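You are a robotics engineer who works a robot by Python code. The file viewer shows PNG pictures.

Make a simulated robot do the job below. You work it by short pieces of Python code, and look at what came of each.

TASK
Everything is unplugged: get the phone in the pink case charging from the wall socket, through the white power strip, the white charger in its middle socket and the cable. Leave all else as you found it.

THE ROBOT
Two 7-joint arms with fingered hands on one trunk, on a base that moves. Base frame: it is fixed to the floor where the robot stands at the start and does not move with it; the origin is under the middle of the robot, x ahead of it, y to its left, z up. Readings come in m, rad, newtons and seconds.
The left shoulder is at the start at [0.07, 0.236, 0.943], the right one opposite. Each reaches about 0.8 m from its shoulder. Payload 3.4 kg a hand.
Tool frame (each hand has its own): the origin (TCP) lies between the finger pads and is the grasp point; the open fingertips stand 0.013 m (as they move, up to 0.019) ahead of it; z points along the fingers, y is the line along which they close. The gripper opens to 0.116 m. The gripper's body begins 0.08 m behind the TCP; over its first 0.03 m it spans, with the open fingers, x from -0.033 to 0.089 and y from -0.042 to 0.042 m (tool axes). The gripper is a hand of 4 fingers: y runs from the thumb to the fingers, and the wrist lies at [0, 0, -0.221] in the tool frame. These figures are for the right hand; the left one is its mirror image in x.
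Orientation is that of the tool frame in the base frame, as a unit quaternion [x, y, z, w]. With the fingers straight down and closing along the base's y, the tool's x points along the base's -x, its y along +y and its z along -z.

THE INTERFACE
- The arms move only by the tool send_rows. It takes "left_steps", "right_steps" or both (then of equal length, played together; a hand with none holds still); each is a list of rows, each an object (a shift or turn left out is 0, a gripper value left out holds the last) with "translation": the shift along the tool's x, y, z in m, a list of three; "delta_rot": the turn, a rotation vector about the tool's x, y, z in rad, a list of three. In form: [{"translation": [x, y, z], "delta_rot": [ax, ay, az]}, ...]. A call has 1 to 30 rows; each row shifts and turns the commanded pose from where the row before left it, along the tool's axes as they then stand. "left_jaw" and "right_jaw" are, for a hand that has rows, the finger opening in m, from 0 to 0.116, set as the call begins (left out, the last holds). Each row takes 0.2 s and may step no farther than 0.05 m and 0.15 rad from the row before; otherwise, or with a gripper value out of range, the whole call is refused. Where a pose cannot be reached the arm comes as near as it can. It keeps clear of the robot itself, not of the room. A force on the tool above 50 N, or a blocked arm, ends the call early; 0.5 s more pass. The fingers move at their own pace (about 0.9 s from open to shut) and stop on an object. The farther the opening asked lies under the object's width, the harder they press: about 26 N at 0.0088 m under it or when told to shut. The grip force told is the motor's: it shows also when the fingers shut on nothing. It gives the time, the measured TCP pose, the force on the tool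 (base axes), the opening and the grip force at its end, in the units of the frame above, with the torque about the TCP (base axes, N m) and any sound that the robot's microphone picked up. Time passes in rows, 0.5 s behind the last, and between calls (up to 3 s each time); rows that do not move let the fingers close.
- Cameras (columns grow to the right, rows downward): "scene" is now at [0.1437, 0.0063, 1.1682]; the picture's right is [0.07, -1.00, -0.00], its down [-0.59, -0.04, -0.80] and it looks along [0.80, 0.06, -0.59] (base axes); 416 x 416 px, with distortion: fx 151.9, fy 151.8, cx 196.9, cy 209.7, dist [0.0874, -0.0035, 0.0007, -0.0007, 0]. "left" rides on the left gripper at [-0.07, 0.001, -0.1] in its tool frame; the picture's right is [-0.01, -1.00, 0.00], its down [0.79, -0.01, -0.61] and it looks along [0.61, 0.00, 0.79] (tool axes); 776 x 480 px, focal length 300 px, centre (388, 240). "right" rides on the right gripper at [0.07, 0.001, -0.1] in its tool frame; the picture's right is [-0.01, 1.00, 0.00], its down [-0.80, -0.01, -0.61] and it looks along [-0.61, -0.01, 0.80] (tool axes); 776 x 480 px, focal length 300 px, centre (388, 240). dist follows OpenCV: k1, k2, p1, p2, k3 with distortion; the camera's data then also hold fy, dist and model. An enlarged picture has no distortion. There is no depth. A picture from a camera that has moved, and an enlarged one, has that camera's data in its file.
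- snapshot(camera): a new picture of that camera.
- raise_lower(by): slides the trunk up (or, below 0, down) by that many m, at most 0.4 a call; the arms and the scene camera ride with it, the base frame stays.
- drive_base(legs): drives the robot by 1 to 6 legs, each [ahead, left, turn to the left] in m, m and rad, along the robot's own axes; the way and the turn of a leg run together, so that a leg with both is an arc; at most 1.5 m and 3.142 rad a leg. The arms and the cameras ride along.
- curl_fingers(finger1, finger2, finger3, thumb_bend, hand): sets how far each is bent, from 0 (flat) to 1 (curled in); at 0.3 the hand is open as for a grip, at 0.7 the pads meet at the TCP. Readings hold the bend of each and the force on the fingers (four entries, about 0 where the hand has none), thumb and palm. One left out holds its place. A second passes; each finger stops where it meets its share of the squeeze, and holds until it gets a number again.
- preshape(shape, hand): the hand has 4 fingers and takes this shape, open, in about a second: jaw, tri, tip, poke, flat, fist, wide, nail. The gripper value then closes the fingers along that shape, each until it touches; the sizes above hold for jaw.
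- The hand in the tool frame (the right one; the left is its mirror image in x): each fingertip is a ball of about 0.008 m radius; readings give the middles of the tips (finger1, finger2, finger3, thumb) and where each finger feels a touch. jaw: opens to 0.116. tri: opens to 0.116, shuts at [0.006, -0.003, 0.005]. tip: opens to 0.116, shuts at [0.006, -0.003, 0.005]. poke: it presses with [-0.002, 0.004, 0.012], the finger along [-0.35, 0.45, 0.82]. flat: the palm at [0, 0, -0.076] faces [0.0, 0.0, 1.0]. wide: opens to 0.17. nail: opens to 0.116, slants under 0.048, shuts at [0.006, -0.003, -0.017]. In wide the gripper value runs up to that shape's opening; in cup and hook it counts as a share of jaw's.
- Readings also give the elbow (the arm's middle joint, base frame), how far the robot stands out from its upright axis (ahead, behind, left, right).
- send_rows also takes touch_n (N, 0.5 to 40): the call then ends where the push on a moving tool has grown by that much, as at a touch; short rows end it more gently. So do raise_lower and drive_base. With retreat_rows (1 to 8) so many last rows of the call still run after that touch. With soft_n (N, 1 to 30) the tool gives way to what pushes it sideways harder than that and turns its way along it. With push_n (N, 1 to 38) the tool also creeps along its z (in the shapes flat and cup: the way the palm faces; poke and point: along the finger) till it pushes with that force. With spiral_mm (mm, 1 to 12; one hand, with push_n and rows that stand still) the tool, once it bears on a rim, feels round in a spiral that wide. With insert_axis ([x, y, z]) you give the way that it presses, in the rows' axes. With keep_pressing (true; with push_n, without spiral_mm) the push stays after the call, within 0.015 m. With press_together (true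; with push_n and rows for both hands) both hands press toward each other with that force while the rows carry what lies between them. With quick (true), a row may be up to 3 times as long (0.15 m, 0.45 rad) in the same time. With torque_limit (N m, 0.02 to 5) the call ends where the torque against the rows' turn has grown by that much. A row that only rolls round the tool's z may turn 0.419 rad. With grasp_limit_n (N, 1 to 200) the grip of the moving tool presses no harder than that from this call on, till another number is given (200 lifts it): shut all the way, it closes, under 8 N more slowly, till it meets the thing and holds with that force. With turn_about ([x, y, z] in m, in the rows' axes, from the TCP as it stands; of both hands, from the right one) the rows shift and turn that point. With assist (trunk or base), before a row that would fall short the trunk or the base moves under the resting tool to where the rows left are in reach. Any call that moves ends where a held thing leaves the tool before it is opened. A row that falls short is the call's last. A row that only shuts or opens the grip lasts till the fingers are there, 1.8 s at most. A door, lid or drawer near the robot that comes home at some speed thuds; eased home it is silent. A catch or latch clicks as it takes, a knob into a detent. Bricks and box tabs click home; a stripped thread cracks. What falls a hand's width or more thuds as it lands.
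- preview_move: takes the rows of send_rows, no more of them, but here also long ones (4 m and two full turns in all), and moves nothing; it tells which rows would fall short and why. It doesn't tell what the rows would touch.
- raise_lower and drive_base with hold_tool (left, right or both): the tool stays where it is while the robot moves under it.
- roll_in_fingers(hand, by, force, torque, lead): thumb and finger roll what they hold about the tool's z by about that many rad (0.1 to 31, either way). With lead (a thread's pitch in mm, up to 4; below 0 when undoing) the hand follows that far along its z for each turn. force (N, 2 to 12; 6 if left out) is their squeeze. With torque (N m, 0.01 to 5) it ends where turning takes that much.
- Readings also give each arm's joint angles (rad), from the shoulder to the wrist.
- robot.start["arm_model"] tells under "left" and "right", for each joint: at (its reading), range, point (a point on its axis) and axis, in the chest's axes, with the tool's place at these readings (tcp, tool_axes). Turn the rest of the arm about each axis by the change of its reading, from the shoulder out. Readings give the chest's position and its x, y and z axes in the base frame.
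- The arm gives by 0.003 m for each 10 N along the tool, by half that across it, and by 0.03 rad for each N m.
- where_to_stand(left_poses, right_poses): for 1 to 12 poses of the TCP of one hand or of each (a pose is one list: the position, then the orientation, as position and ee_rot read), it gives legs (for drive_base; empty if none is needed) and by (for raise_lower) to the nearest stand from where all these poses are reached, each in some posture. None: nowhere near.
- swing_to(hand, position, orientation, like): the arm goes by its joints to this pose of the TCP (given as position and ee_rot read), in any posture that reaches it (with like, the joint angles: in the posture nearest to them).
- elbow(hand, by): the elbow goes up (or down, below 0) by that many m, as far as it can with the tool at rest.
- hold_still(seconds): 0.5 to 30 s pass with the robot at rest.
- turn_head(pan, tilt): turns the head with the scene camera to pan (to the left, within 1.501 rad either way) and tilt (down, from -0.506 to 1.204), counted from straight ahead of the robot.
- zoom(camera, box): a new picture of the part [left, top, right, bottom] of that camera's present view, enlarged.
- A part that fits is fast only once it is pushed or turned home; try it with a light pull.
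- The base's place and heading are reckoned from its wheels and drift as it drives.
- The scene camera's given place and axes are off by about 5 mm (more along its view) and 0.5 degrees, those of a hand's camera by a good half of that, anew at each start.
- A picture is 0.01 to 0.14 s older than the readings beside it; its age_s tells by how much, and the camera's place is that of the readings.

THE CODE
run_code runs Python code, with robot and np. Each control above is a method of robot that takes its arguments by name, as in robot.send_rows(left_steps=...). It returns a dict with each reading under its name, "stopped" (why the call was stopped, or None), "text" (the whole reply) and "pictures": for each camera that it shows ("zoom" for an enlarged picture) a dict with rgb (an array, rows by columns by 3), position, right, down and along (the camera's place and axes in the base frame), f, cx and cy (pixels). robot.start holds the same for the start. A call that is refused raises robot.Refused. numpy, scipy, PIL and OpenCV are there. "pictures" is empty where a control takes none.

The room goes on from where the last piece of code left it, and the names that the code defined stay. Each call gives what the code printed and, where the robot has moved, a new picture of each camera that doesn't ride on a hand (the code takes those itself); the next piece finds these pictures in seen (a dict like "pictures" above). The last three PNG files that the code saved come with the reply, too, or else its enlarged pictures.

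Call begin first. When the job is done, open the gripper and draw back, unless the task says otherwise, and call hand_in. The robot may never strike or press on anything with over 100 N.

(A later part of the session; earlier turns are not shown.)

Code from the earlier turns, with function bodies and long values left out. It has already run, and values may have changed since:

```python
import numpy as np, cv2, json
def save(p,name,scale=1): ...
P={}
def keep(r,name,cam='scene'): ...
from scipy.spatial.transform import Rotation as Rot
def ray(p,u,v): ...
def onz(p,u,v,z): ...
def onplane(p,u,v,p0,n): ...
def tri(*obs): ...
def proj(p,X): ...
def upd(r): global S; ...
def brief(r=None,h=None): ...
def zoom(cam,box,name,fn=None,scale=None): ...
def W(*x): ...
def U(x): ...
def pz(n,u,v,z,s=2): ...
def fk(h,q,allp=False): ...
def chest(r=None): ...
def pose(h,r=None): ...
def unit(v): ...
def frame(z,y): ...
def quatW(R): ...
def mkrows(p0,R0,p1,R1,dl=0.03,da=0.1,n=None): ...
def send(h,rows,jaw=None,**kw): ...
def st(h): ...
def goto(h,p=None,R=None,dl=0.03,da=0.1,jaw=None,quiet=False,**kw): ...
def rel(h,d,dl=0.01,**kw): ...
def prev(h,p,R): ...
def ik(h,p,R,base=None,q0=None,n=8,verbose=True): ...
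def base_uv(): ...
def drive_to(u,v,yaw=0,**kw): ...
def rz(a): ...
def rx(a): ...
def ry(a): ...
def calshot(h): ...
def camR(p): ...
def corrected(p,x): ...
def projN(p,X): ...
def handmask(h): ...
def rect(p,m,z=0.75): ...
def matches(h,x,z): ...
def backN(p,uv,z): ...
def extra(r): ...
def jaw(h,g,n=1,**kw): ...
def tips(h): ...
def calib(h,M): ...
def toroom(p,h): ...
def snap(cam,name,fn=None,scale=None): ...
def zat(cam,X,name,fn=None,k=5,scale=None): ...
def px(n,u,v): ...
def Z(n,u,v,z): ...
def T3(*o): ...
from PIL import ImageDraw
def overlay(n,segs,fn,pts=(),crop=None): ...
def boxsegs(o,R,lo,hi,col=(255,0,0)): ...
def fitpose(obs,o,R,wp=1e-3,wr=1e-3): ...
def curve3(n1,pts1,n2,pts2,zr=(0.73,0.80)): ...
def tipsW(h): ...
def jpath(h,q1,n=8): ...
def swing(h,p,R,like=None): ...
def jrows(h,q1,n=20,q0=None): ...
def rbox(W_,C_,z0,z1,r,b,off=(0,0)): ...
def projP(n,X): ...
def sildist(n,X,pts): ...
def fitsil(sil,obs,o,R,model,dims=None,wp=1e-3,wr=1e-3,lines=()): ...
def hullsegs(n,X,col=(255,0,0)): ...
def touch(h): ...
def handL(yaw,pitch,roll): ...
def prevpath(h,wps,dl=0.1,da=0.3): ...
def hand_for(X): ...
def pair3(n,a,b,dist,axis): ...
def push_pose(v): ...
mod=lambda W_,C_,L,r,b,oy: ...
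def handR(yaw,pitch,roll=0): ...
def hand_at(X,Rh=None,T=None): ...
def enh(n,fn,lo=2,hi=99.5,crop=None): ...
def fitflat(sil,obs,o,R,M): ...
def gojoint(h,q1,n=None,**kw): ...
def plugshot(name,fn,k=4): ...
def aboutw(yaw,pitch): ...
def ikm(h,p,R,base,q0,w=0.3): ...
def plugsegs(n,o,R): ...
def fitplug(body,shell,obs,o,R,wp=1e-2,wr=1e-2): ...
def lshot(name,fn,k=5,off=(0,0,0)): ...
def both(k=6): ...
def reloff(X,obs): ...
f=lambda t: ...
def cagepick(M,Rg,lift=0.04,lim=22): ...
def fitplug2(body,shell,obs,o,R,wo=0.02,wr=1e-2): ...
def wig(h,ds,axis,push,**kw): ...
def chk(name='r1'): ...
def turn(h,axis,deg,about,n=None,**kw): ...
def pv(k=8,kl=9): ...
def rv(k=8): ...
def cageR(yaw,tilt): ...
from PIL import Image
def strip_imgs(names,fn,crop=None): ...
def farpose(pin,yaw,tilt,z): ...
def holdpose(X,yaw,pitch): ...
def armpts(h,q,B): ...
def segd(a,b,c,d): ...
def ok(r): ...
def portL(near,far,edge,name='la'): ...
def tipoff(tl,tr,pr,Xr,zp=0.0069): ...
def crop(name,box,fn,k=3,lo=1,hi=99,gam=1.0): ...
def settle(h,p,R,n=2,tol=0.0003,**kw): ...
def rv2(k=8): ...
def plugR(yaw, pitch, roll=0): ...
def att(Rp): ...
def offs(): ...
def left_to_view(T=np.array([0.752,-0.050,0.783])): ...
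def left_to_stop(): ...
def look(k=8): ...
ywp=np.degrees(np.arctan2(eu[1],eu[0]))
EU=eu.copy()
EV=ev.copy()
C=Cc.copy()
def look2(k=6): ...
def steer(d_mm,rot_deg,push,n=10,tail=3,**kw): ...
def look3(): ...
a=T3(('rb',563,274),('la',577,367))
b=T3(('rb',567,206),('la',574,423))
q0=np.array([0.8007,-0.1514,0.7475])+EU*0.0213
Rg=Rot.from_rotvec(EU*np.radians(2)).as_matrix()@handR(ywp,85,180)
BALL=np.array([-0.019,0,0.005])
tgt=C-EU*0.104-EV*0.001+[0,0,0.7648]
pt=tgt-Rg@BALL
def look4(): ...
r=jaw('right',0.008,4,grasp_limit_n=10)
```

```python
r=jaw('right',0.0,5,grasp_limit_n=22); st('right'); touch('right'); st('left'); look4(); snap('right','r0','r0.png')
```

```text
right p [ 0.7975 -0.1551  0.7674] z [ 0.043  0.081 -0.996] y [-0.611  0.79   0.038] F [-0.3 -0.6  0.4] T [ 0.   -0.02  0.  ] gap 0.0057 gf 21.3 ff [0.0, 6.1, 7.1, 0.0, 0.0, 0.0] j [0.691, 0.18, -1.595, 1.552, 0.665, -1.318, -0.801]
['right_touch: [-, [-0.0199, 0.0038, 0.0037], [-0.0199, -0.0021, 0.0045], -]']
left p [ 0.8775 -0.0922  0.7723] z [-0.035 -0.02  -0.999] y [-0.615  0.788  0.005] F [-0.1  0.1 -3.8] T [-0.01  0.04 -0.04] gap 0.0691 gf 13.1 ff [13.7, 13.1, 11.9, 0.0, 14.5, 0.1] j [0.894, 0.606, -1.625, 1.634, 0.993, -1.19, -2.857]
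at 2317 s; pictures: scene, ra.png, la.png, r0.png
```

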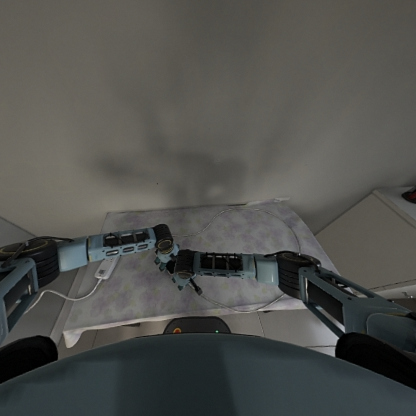

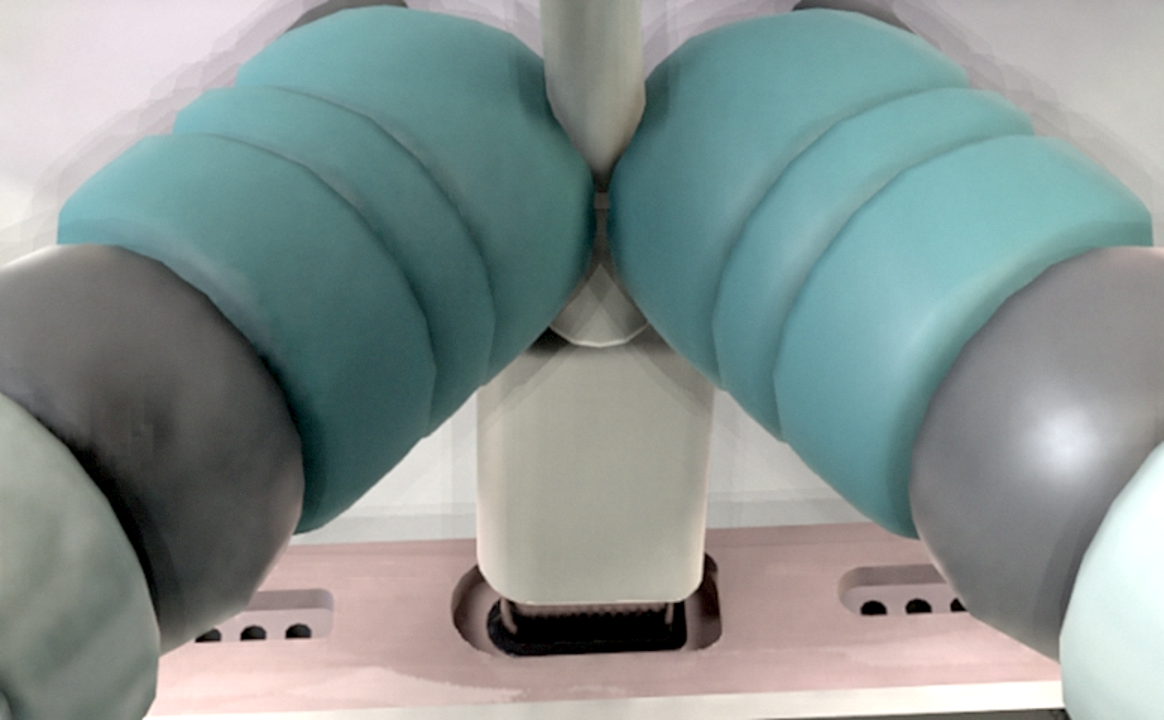

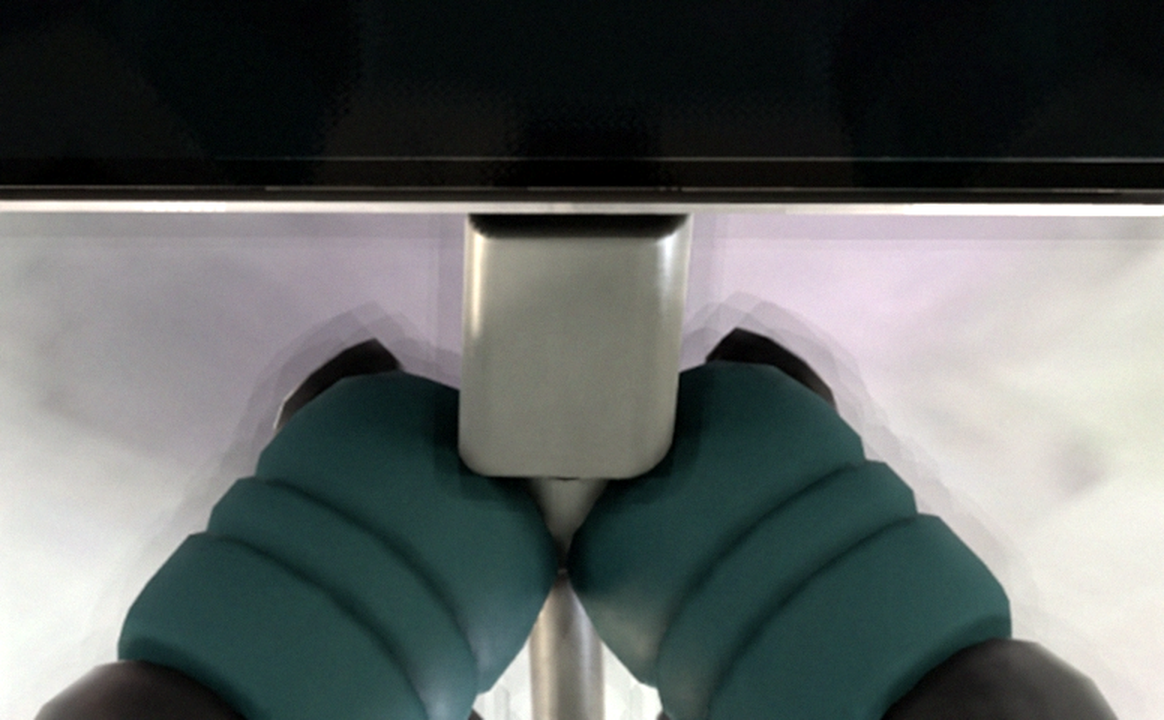

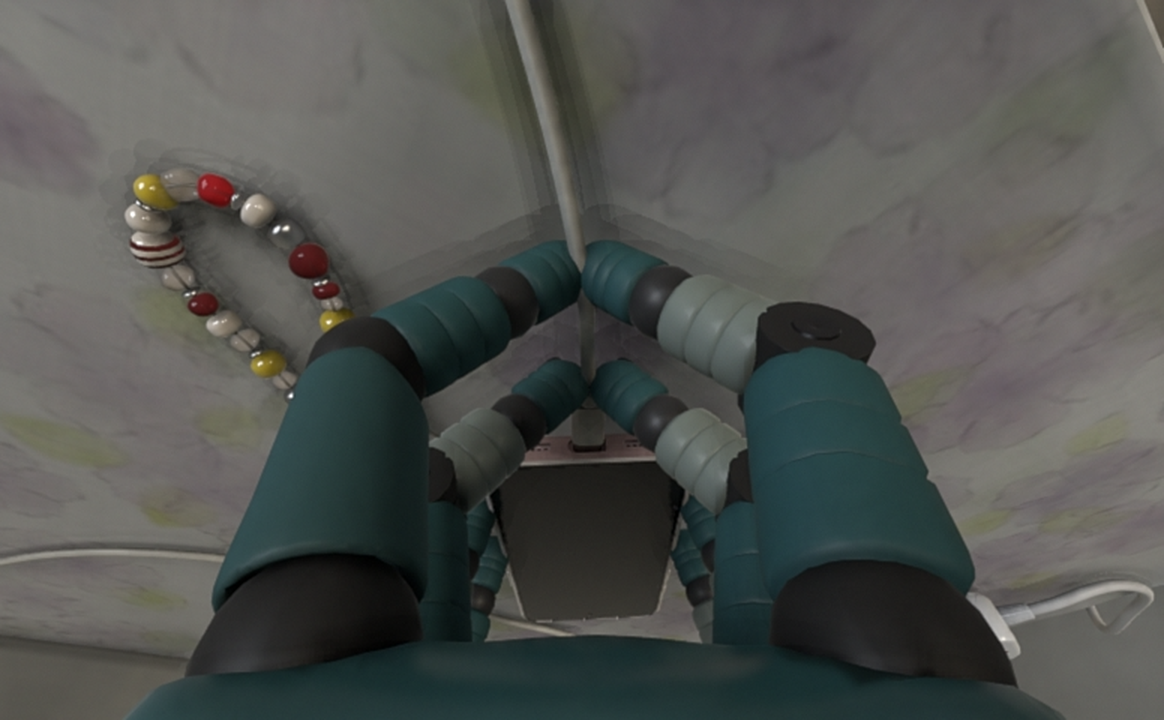

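```python
FP=[-0.019,0,0.005]; pA,RA=pose('right')
r=steer(np.array([0,0,0.3])-EV*0.3,np.zeros(3),15,n=5,tail=7); st('left'); look4()
```

```text
right p [ 0.8042 -0.151   0.7661] z [ 0.04   0.073 -0.997] y [-0.61   0.792  0.034] F [-9.3 -7.5  0.8] T [-0.03  0.03  0.06] gap 0.0057 gf 22.0 ff [0.0, 9.8, 11.1, 0.0, 0.0, 0.0] j [0.698, 0.155, -1.588, 1.513, 0.681, -1.318, -0.819]
from A: EU 7.73 EV -0.89 EZ -1.30
['right_touch: [-, [-0.0186, 0.003, 0.0047], [-0.019, -0.0032, 0.0039], -]']
left p [ 0.8815 -0.0898  0.7726] z [-0.028 -0.015 -0.999] y [-0.617  0.787  0.006] F [ 9.8  8.  -2.7] T [ 0.05 -0.02  0.03] gap 0.0691 gf 13.4 ff [13.9, 12.7, 12.3, 0.0, 14.6, 0.0] j [0.897, 0.607, -1.623, 1.63, 0.99, -1.19, -2.859]
at 2320 s; pictures: scene, ra.png, la.png
```

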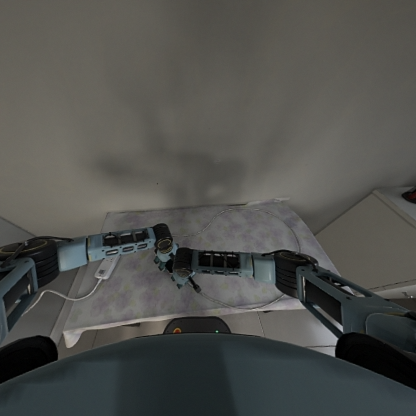

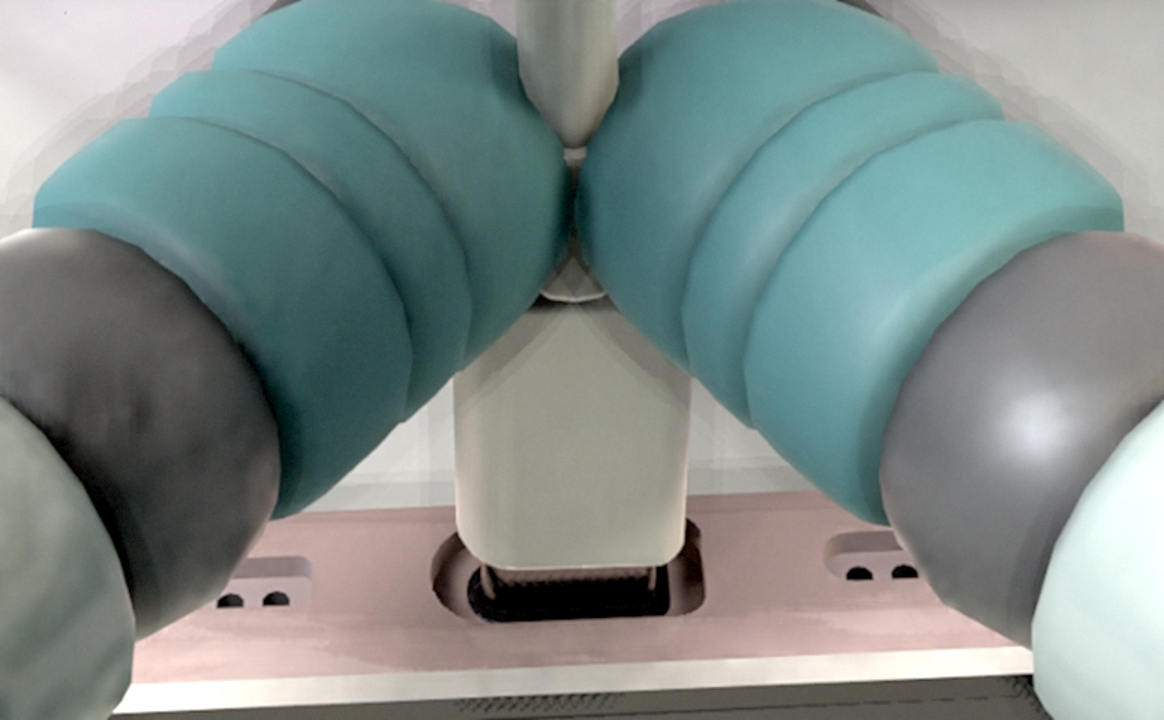

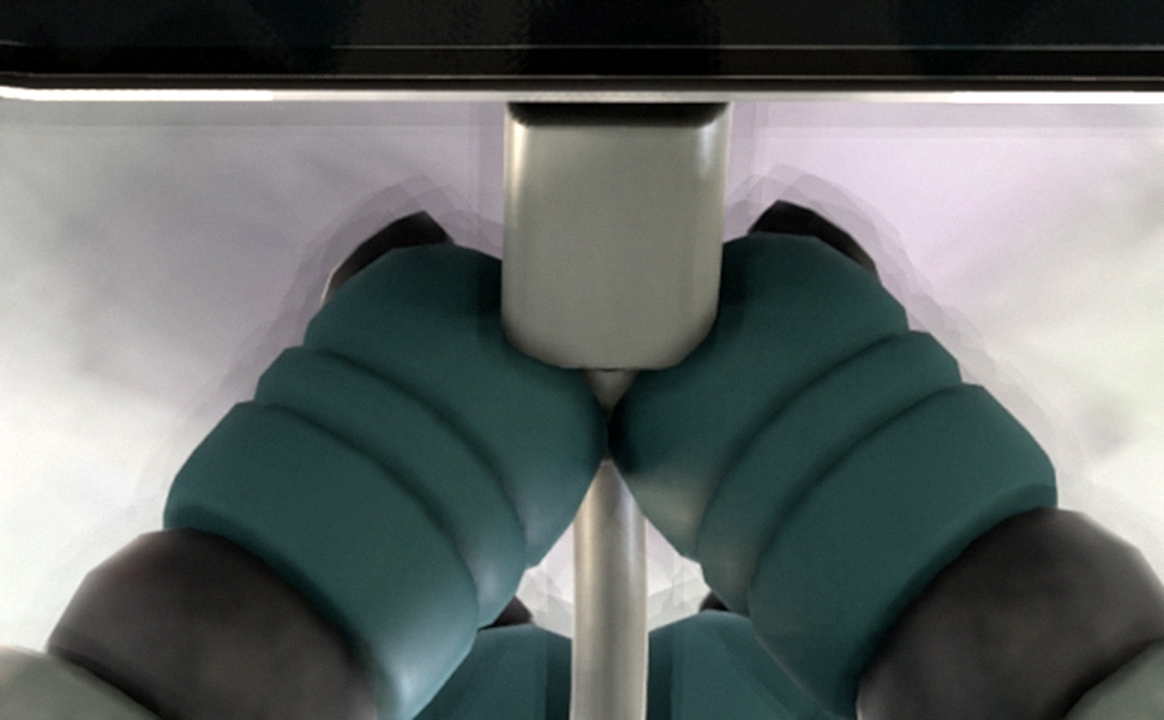

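```python
def look4():
    p,R=pose('right'); pl,Rl=pose('left')
    z=zat('right',p+R@np.array([-0.034,0,0.005]),'ra','ra.png',k=7); crop('ra',(0,0,1164,720),'ra.png',k=1,gam=0.7)
    zat('left',pl+Rl@np.array([0.062,0,0.009]),'la','la.png',k=8); enh('la','la.png',0.5,99.5)
r=steer(np.array([0,0,0.3]),np.zeros(3),22,n=4,tail=10); st('left'); look4()
```

```text
right p [ 0.8073 -0.1466  0.7675] z [ 0.035  0.073 -0.997] y [-0.609  0.792  0.036] F [-16.7 -13.5   0.4] T [-0.02  0.04 -0.02] gap 0.0054 gf 21.9 ff [0.0, 15.2, 18.2, 0.0, 0.0, 0.0] j [0.702, 0.14, -1.583, 1.491, 0.689, -1.318, -0.829]
from A: EU 12.88 EV 0.65 EZ 0.10
['right_touch: [-, [-0.019, 0.0035, 0.004], [-0.0193, -0.003, 0.0044], -]']
left p [ 0.8838 -0.0869  0.7726] z [-0.022 -0.01  -1.   ] y [-0.617  0.787  0.006] F [16.4 12.7 -3.3] T [ 0.1  -0.12  0.  ] gap 0.0691 gf 13.0 ff [14.0, 12.8, 12.2, 0.1, 14.7, 0.0] j [0.899, 0.609, -1.623, 1.628, 0.986, -1.192, -2.861]
at 2323 s; pictures: scene, ra.png, la.png
```

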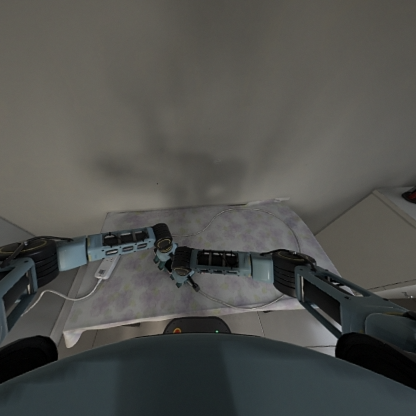

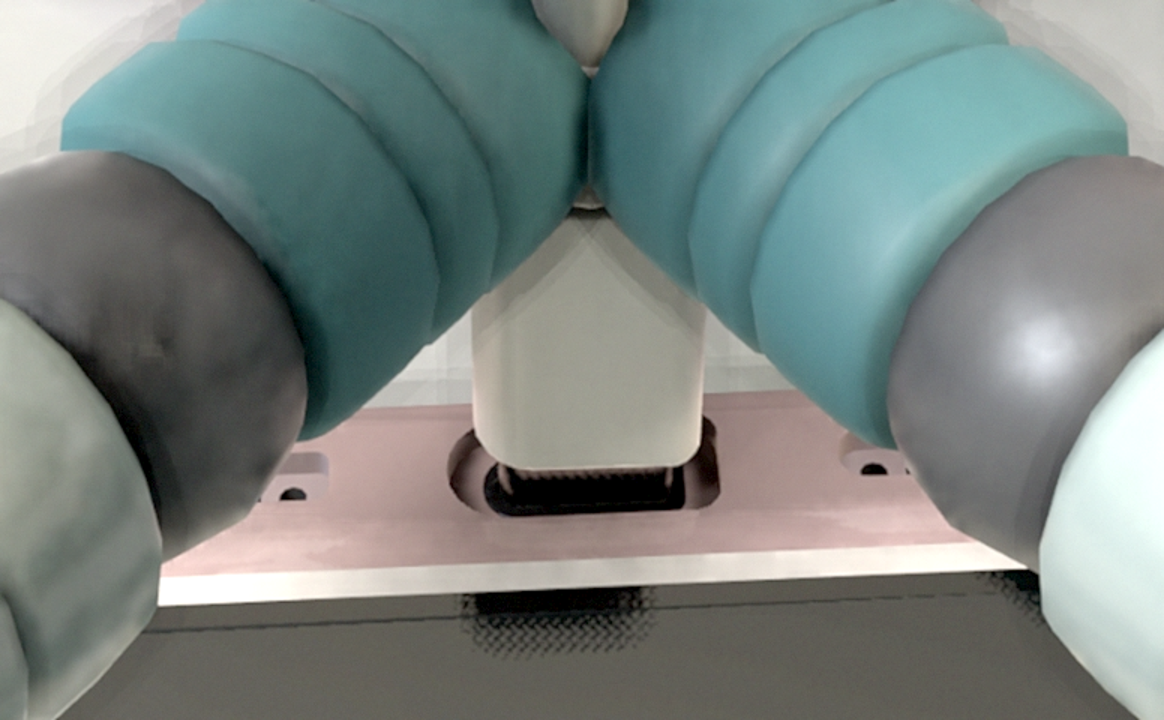

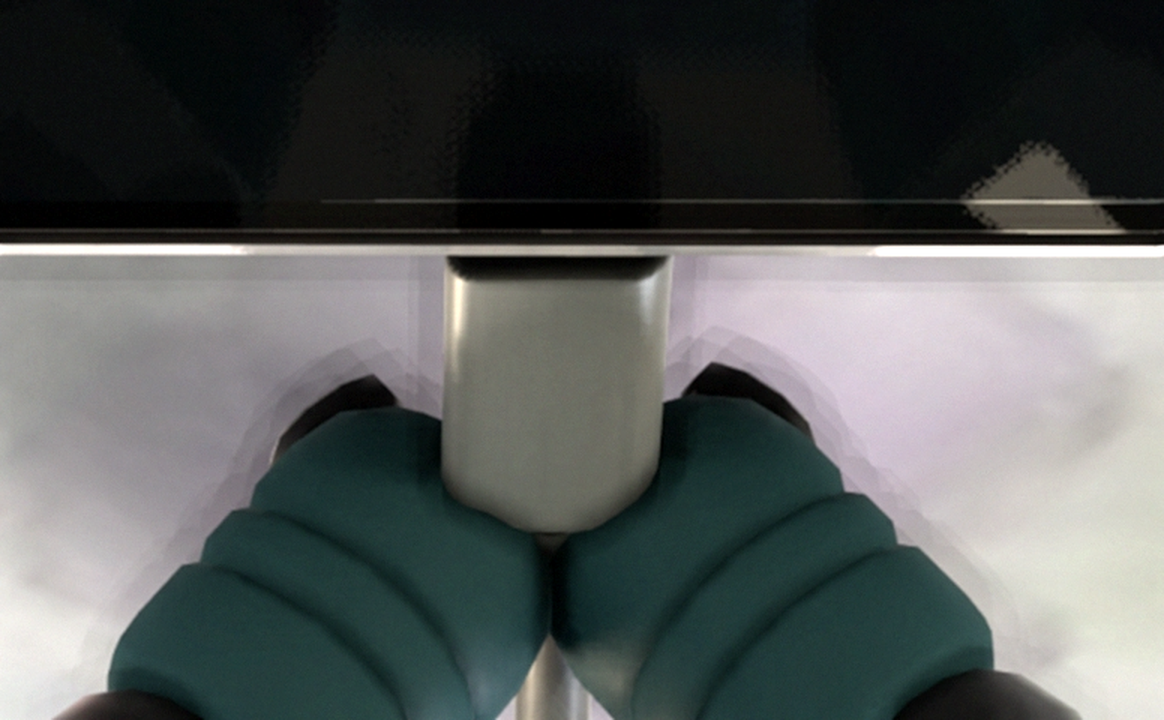

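```python
ez=np.array([0,0,1.])
def circ(rad,n=12):
    pts=[np.zeros(3)]+[rad*0.5*EV]+[rad*(np.cos(a)*EV+np.sin(a)*ez) for a in np.linspace(0,2*np.pi,n+1)]+[rad*0.5*EV,np.zeros(3)]
    return [tuple(pts[i+1]-pts[i]) for i in range(len(pts)-1)]
r=steer(-EV*0.4,-EU*2,23,n=4,tail=1)
r=wig('right',circ(1.0,16)+[(0,0,0)]*3,EU,23); offs(); touch('right'); st('left'); look4()
```

```text
>> heard: snap
right p [ 0.8108 -0.1451  0.7676] z [ 0.059  0.044 -0.997] y [-0.61   0.792 -0.001] F [-15.6 -12.8   1.4] T [-0.01 -0.   -0.02] gap 0.0054 gf 22.0 ff [0.1, 16.2, 18.4, 0.1, 0.1, 0.1] j [0.707, 0.115, -1.595, 1.473, 0.663, -1.339, -0.806]
from A: EU 16.55 EV -0.30 EZ 0.20
['right_touch: [-, [-0.0198, 0.0039, 0.0034], [-0.0183, -0.0031, 0.0041], -]']
right p [ 0.8106 -0.1447  0.7678] z [ 0.057  0.043 -0.997] y [-0.609  0.793 -0.   ] F [-17.2 -14.4   1.5] T [-0.02 -0.01 -0.01] gap 0.0054 gf 21.6 ff [0.0, 17.4, 19.4, 0.1, 0.2, 0.0] j [0.709, 0.108, -1.593, 1.463, 0.665, -1.339, -0.812]
moved mm [-0.2  0.5  0.2]
from A: EU 16.68 EV 0.19 EZ 0.40
['right_touch: [-, [-0.0201, 0.0024, 0.0038], [-0.0197, -0.0024, 0.0042], -]']
left p [ 0.8843 -0.0866  0.7725] z [-0.021 -0.007 -1.   ] y [-0.618  0.786  0.007] F [17.6 14.1 -3.6] T [ 0.11 -0.15 -0.04] gap 0.0691 gf 12.8 ff [14.3, 12.9, 12.3, 0.0, 14.6, 0.0] j [0.899, 0.609, -1.625, 1.627, 0.984, -1.192, -2.861]
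at 2329 s; pictures: scene, ra.png, la.png
```

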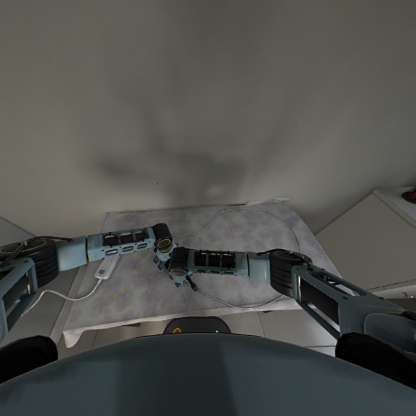

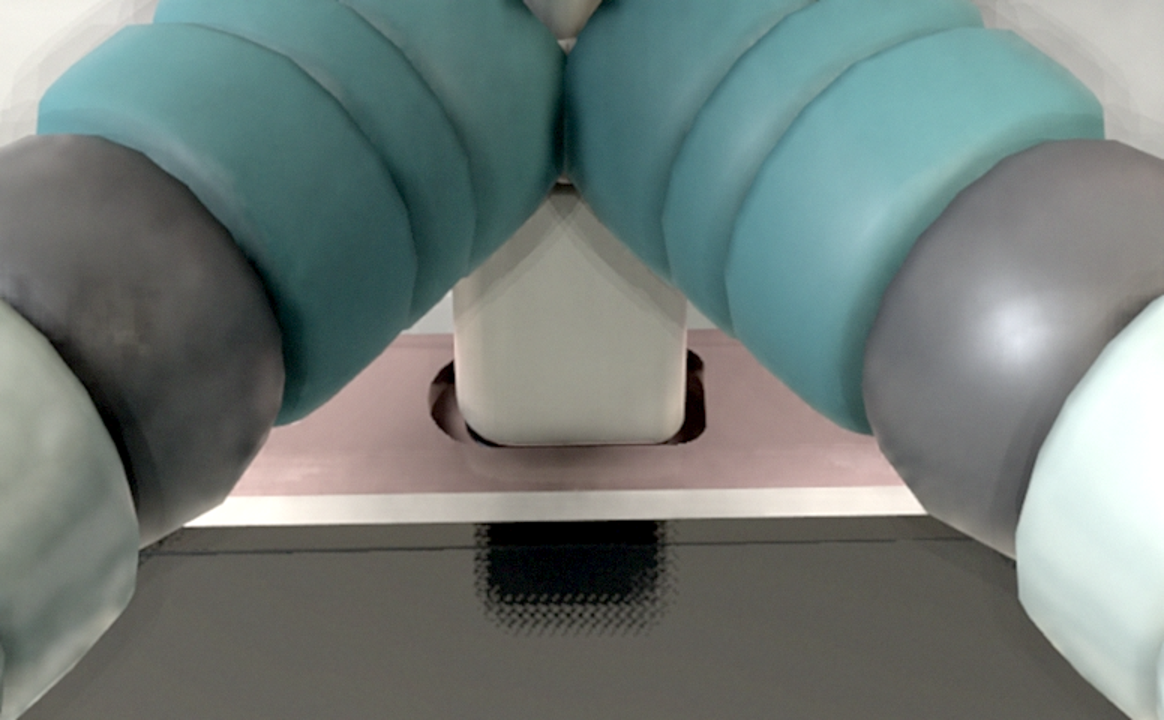

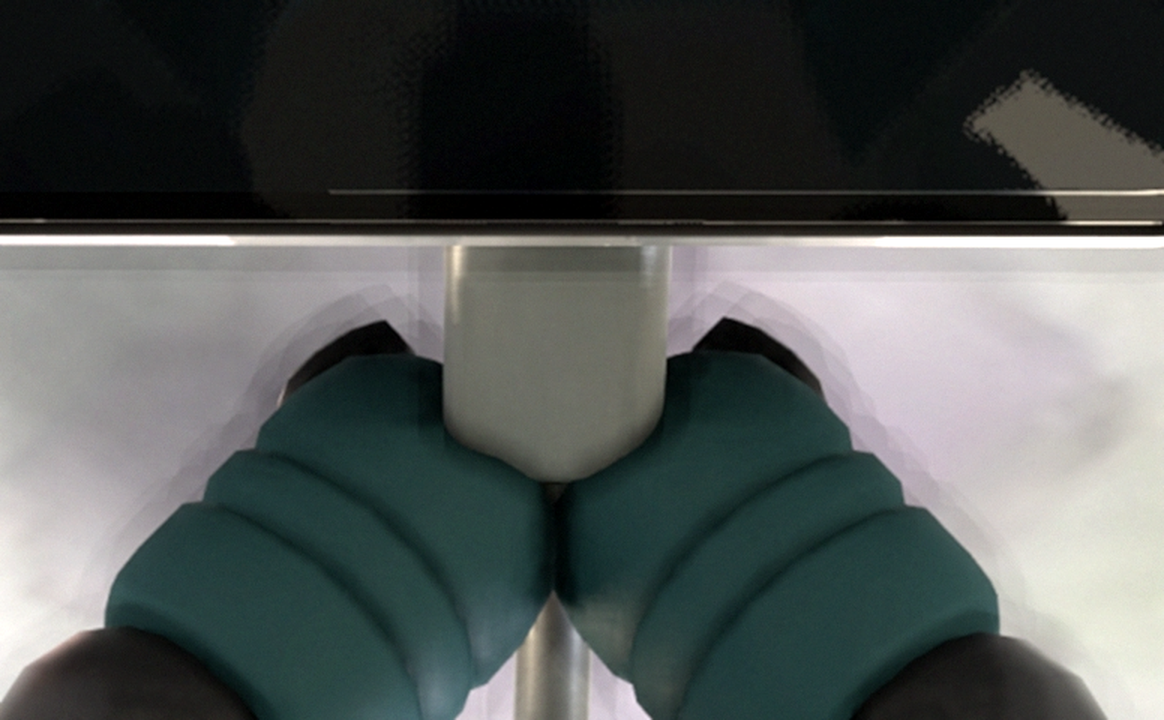

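```python
r=wig('right',[(0,0,0)]*14,EU,1)
r=rel('right',-EU*0.003,dl=0.0003,touch_n=4); r=send('right',[{}]*3); st('right'); st('left'); look4()
```

```text
right p [ 0.8031 -0.1507  0.7688] z [ 0.065  0.049 -0.997] y [-0.609  0.793 -0.001] F [-1.3 -1.   0.3] T [ 0.03 -0.06  0.  ] gap 0.0054 gf 22.5 ff [0.0, 14.5, 15.8, 0.1, 0.0, 0.0] j [0.7, 0.147, -1.602, 1.524, 0.646, -1.342, -0.789]
moved mm [-7.5 -6.   1. ]
right p [ 0.8025 -0.1527  0.7693] z [ 0.067  0.05  -0.996] y [-0.609  0.794 -0.001] F [1.  0.7 0.4] T [-0.02 -0.02 -0.03] gap 0.0053 gf 21.9 ff [0.0, 14.2, 15.5, 0.0, 0.1, 0.1] j [0.696, 0.154, -1.604, 1.534, 0.639, -1.344, -0.784]
right p [ 0.8024 -0.1526  0.7692] z [ 0.067  0.05  -0.996] y [-0.609  0.794 -0.001] F [2.5 1.3 0.7] T [ 0.01 -0.02 -0.02] gap 0.0053 gf 21.8 ff [0.1, 14.1, 15.6, 0.0, 0.0, 0.0] j [0.696, 0.154, -1.604, 1.534, 0.641, -1.344, -0.784]
left p [ 0.8781 -0.0923  0.7736] z [-0.034 -0.022 -0.999] y [-0.614  0.79   0.003] F [-2.4 -1.2 -2.1] T [-0.05  0.04  0.  ] gap 0.0691 gf 13.1 ff [13.7, 13.3, 11.9, 0.0, 14.8, 0.0] j [0.894, 0.606, -1.625, 1.635, 0.993, -1.19, -2.857]
at 2335 s; pictures: scene, ra.png, la.png
```

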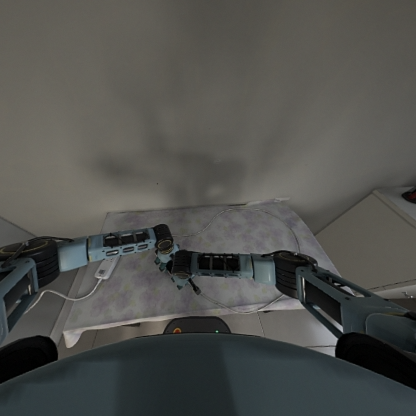

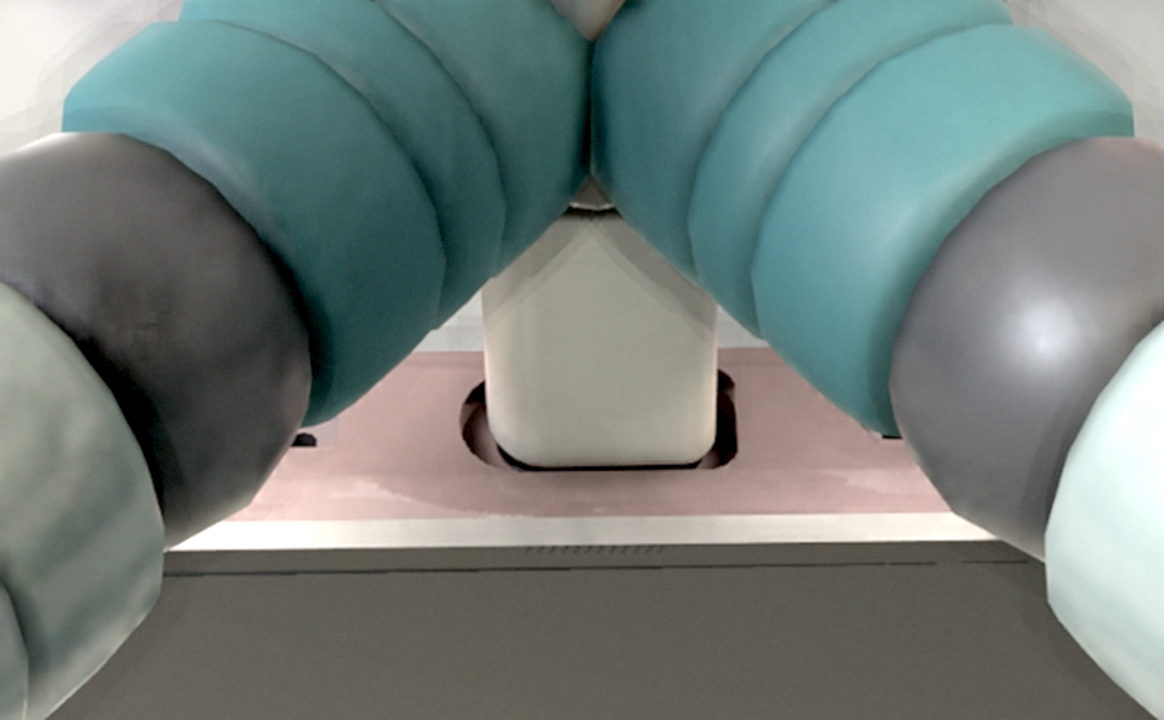

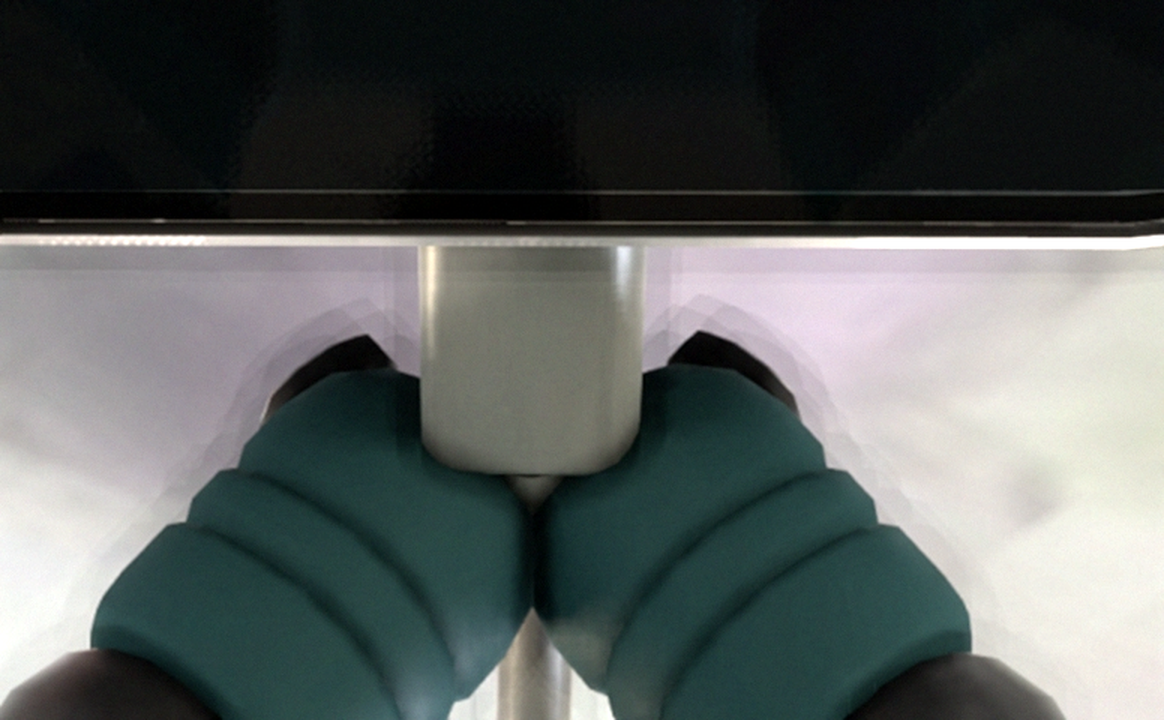

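```python
r=rel('right',EU*0.0015,dl=0.0005)
r=jaw('right',0.024,4); st('right')
r=rel('right',np.array([0,0,0.03])-EU*0.003,dl=0.004,touch_n=3)
if ok(r): r=goto('right',[0.74,-0.26,0.90],handR(30,85,180),dl=0.015,da=0.06)
st('left')
snap('right','r0','r0.png'); snap('left','l0','l0.png'); zat('scene',np.array([0.9,-0.2,0.76]),'sz','sz.png',k=1.7)
```

```text
right p [ 0.8021 -0.1521  0.769 ] z [ 0.067  0.052 -0.996] y [-0.609  0.793  0.001] F [-0.6 -0.5  0.8] T [ 0.01 -0.02  0.02] gap 0.0053 gf 21.8 ff [0.0, 14.8, 15.5, 0.0, 0.0, 0.0] j [0.698, 0.15, -1.602, 1.529, 0.642, -1.344, -0.787]
right p [ 0.802  -0.1525  0.7685] z [ 0.065  0.051 -0.997] y [-0.609  0.793  0.001] F [-0.1 -0.7 -0.7] T [-0.    0.01  0.  ] gap 0.0243 gf 0.0 ff [0.0, 0.1, 0.1, 0.0, 0.1, 0.0] j [0.696, 0.152, -1.602, 1.527, 0.642, -1.342, -0.787]
right p [ 0.8002 -0.155   0.7984] z [ 0.065  0.051 -0.997] y [-0.609  0.793  0.001] F [-1.1 -0.9 -0.9] T [-0.01 -0.    0.01] gap 0.0243 gf 0.2 ff [0.1, 0.0, 0.1, 0.0, 0.0, 0.0] j [0.724, 0.182, -1.58, 1.637, 0.663, -1.422, -0.761]
right p [ 0.7385 -0.2583  0.8993] z [ 0.078  0.042 -0.996] y [-0.505  0.863 -0.003] F [-0.9  0.6 -0.3] T [-0.02  0.02  0.03] gap 0.0243 gf 0.0 ff [0.0, 0.1, 0.0, 0.0, 0.1, 0.1] j [0.73, 0.604, -1.501, 2.33, 0.696, -1.682, -0.517]
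   err [-0.0015  0.0017 -0.0007] [-0.002 -0.003  0.006]
left p [ 0.877  -0.092   0.7739] z [-0.037 -0.021 -0.999] y [-0.615  0.788  0.006] F [ 0.2 -0.4 -1.4] T [-0.06  0.05 -0.01] gap 0.0692 gf 12.9 ff [13.8, 12.7, 12.6, 0.1, 13.9, 0.0] j [0.894, 0.606, -1.625, 1.634, 0.995, -1.19, -2.859]
at 2345 s; pictures: scene, r0.png, l0.png, sz.png
```

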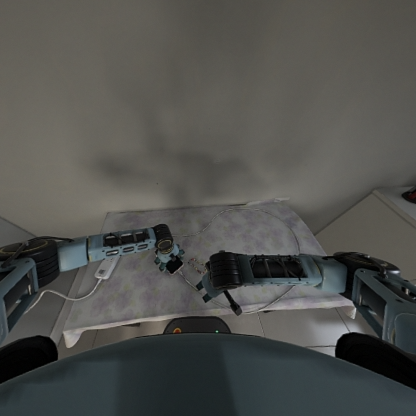

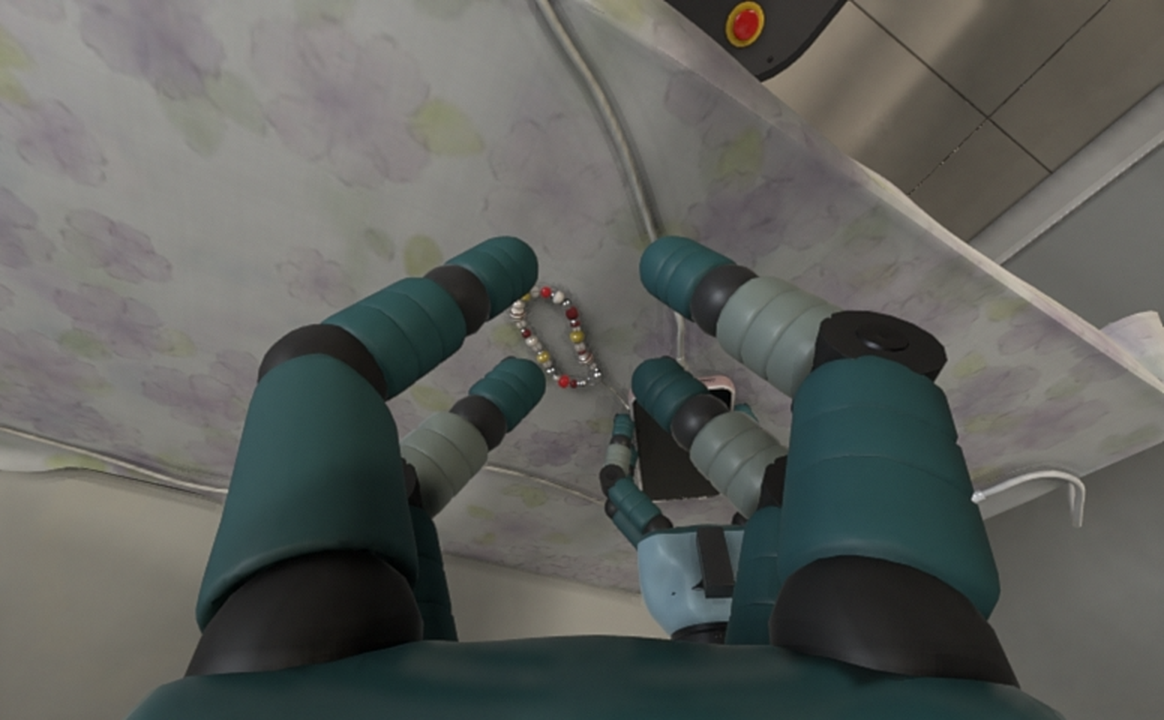

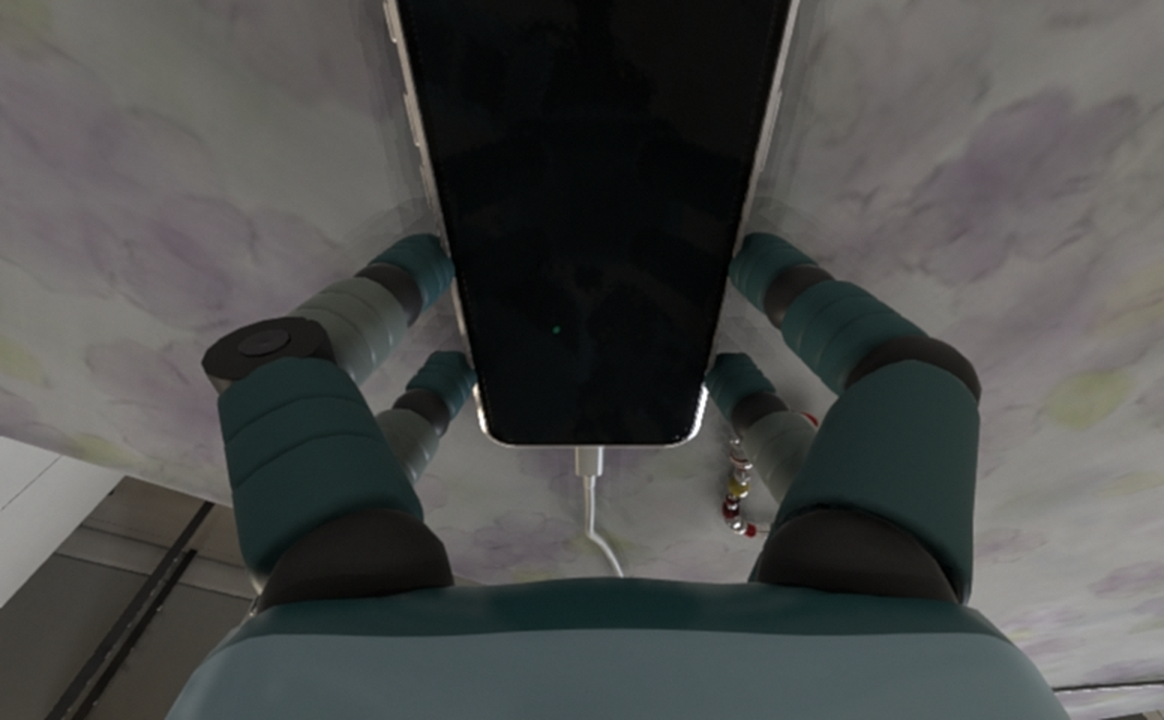

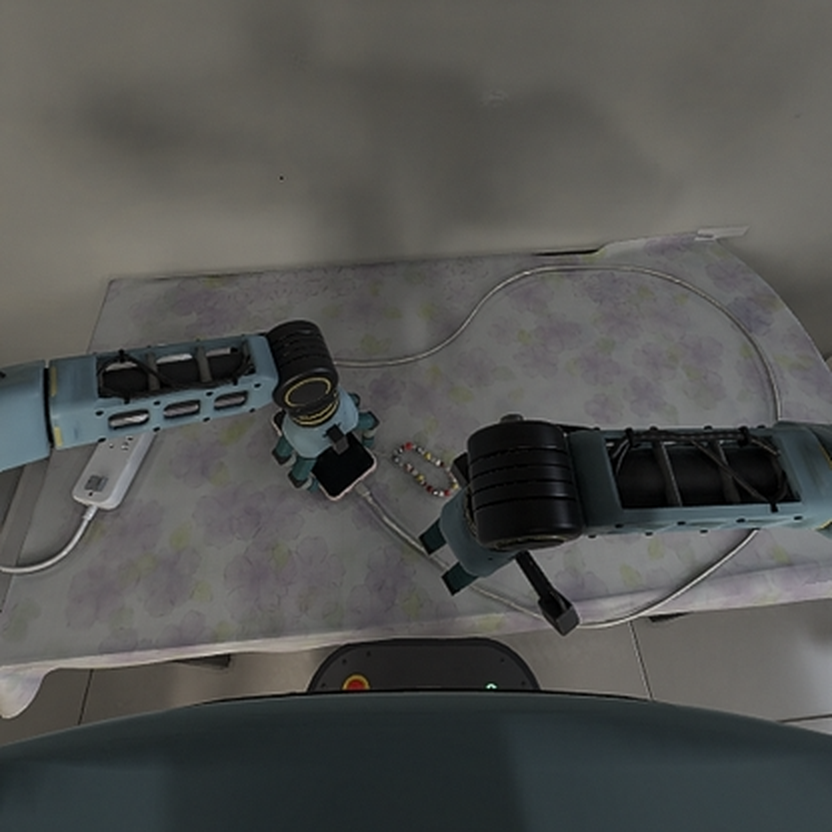

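```python
r=jaw('right',0.10,4)
r=goto('right',[0.80,-0.36,0.90],handR(100,75,180),dl=0.02,da=0.08)
snap('right','r0','r0.png'); print([k for k in P.keys()][:80])
```

```text
right p [ 0.8019 -0.3621  0.9005] z [-0.046  0.261 -0.964] y [-0.985 -0.17   0.001] F [ 0.2 -0.4  0.3] T [-0.02 -0.04 -0.03] gap 0.1001 gf 0.0 ff [0.0, 0.0, 0.0, 0.1, 0.0, 0.1] j [0.948, 1.124, -1.494, 2.239, 1.222, -1.148, -2.248]
   err [ 0.0019 -0.0021  0.0005] [ 0.006  0.003 -0.004]
['s0', 'r0', 'sock0', 'tab0', 'sR', 'sL', 'rz0', 's1', 'r1', 'z1', 'z2', 'z3', 'l1', 'l2', 'r2', 's2', 'plugA', 'usb1A', 'tmp', 'sw1_full', 'sw1', 'mid1_full', 'mid1', 'ch1_full', 'ch1', 'pl1_full', 'pl1', 'pl2_full', 'pl2', 'pl3_full', 'pl3', 'c1', 'c1s_full', 'c1s', 'c2_full', 'c2', 'c3_full', 'c3', 'g1_full', 'g1', 'g2_full', 'g2', 'g3_full', 'g3', 'g3s_full', 'g3s', 'g4s_full', 'g4s', 'g4_full', 'g4', 'g4l', 'h1_full', 'h1', 'h2_full', 'h2', 's3', 'h3', 'h4_full', 'h4', 'h5_full', 'h5', 'h6', 'h7_full', 'h7', 'h8_full', 'h8', 'h3_full', 'k1_full', 'k1', 'k2_full', 'k2', 'w1_full', 'w1', 'w2_full', 'w2', 'v1', 'v2_full', 'v2', 'v3_full', 'v3']
at 2350 s; pictures: scene, r0.png
```

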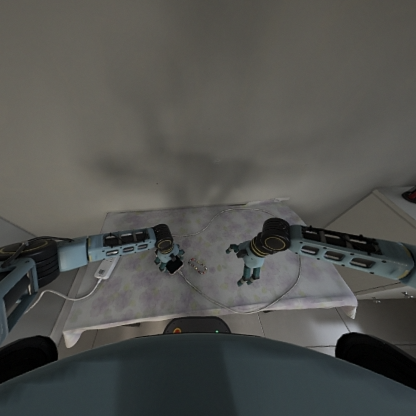

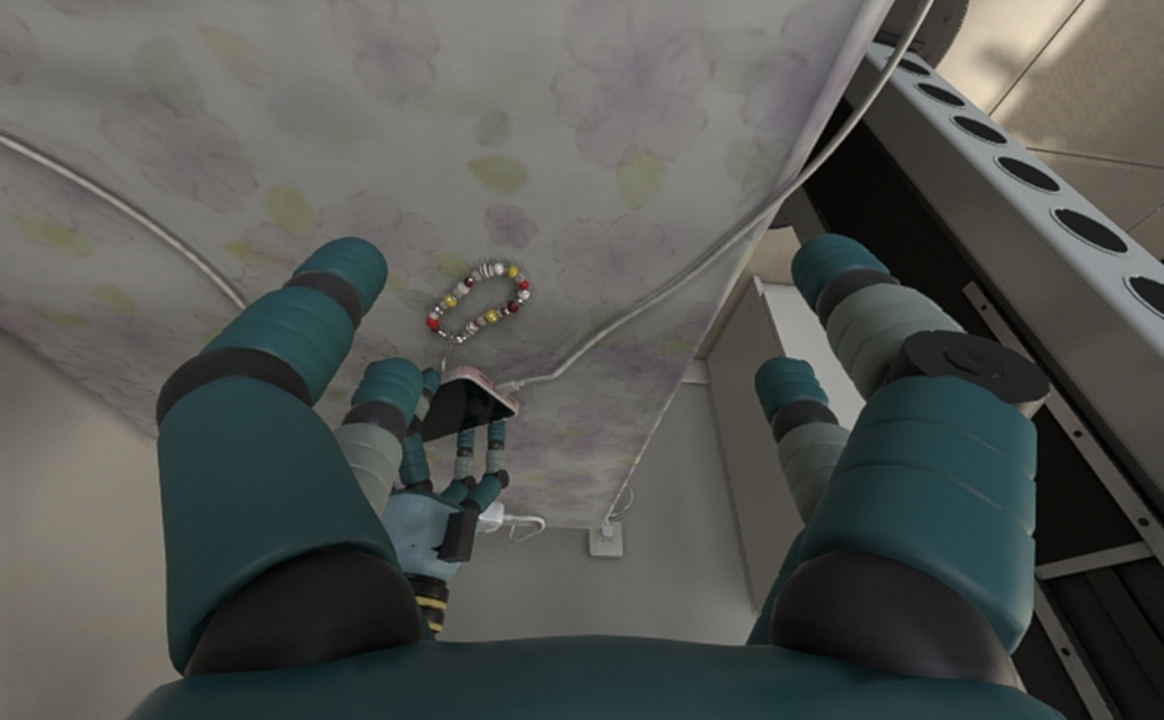

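```python
import cv2
def ortho(name,u0,u1,v0,v1,z=0.755,res=0.0006,grid=0.05):
    p=P[name]; us=np.arange(u1,u0,-res); vs=np.arange(v1,v0,-res)
    UU,VV=np.meshgrid(us,vs,indexing='ij'); X=np.stack([UU,VV,np.full_like(UU,z)],-1)
    d=(X-p['position'])@camR(p); x=d[...,0]/d[...,2]; y=d[...,1]/d[...,2]
    if p.get('dist') is not None and np.any(np.array(p['dist'])!=0):
        k1,k2,p1,p2,k3=p['dist']; r2=x*x+y*y; f=1+k1*r2+k2*r2*r2; x,y=x*f+2*p1*x*y+p2*(r2+2*x*x),y*f+p1*(r2+2*y*y)+2*p2*x*y
    mx=(p['cx']+p['f']*x).astype(np.float32); my=(p['cy']+p['f']*y).astype(np.float32); mx[d[...,2]<0.01]=-10
    im=cv2.remap(np.ascontiguousarray(p['rgb']),mx,my,cv2.INTER_CUBIC); im=np.clip(im.astype(float)*1.4,0,255).astype(np.uint8)
    im=Image.fromarray(im); D=ImageDraw.Draw(im)
    for u in np.arange(np.ceil(u0/grid)*grid,u1,grid):
        D.line([(0,(u1-u)/res),(8,(u1-u)/res)],fill=(255,0,0)); D.text((10,(u1-u)/res-5),'%.2f'%u,fill=(255,0,0))
        for v in np.arange(np.ceil(v0/grid)*grid,v1,grid):
            cx,cy=(v1-v)/res,(u1-u)/res; D.line([(cx-3,cy),(cx+3,cy)],fill=(255,255,0)); D.line([(cx,cy-3),(cx,cy+3)],fill=(255,255,0))
    for v in np.arange(np.ceil(v0/grid)*grid,v1,grid): D.text(((v1-v)/res-12,2),'%.2f'%v,fill=(255,0,0))
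    D.text((40,20),name,fill=(0,0,255))
    return im
def mosaic(ims,fn,cols):
    w,h=ims[0].size; rows=(len(ims)+cols-1)//cols; M=Image.new('RGB',(w*cols,h*rows))
    for i,im in enumerate(ims): M.paste(im,((i%cols)*w,(i//cols)*h))
    M.save(fn)
mosaic([ortho(n,0.68,1.08,-0.36,0.30,res=0.0015) for n in ['tab0','rz0','s1','r1','z1','z2','z3','l1','r2']],'m.png',3)
```

```text
at 2350 s; pictures: m.png
```

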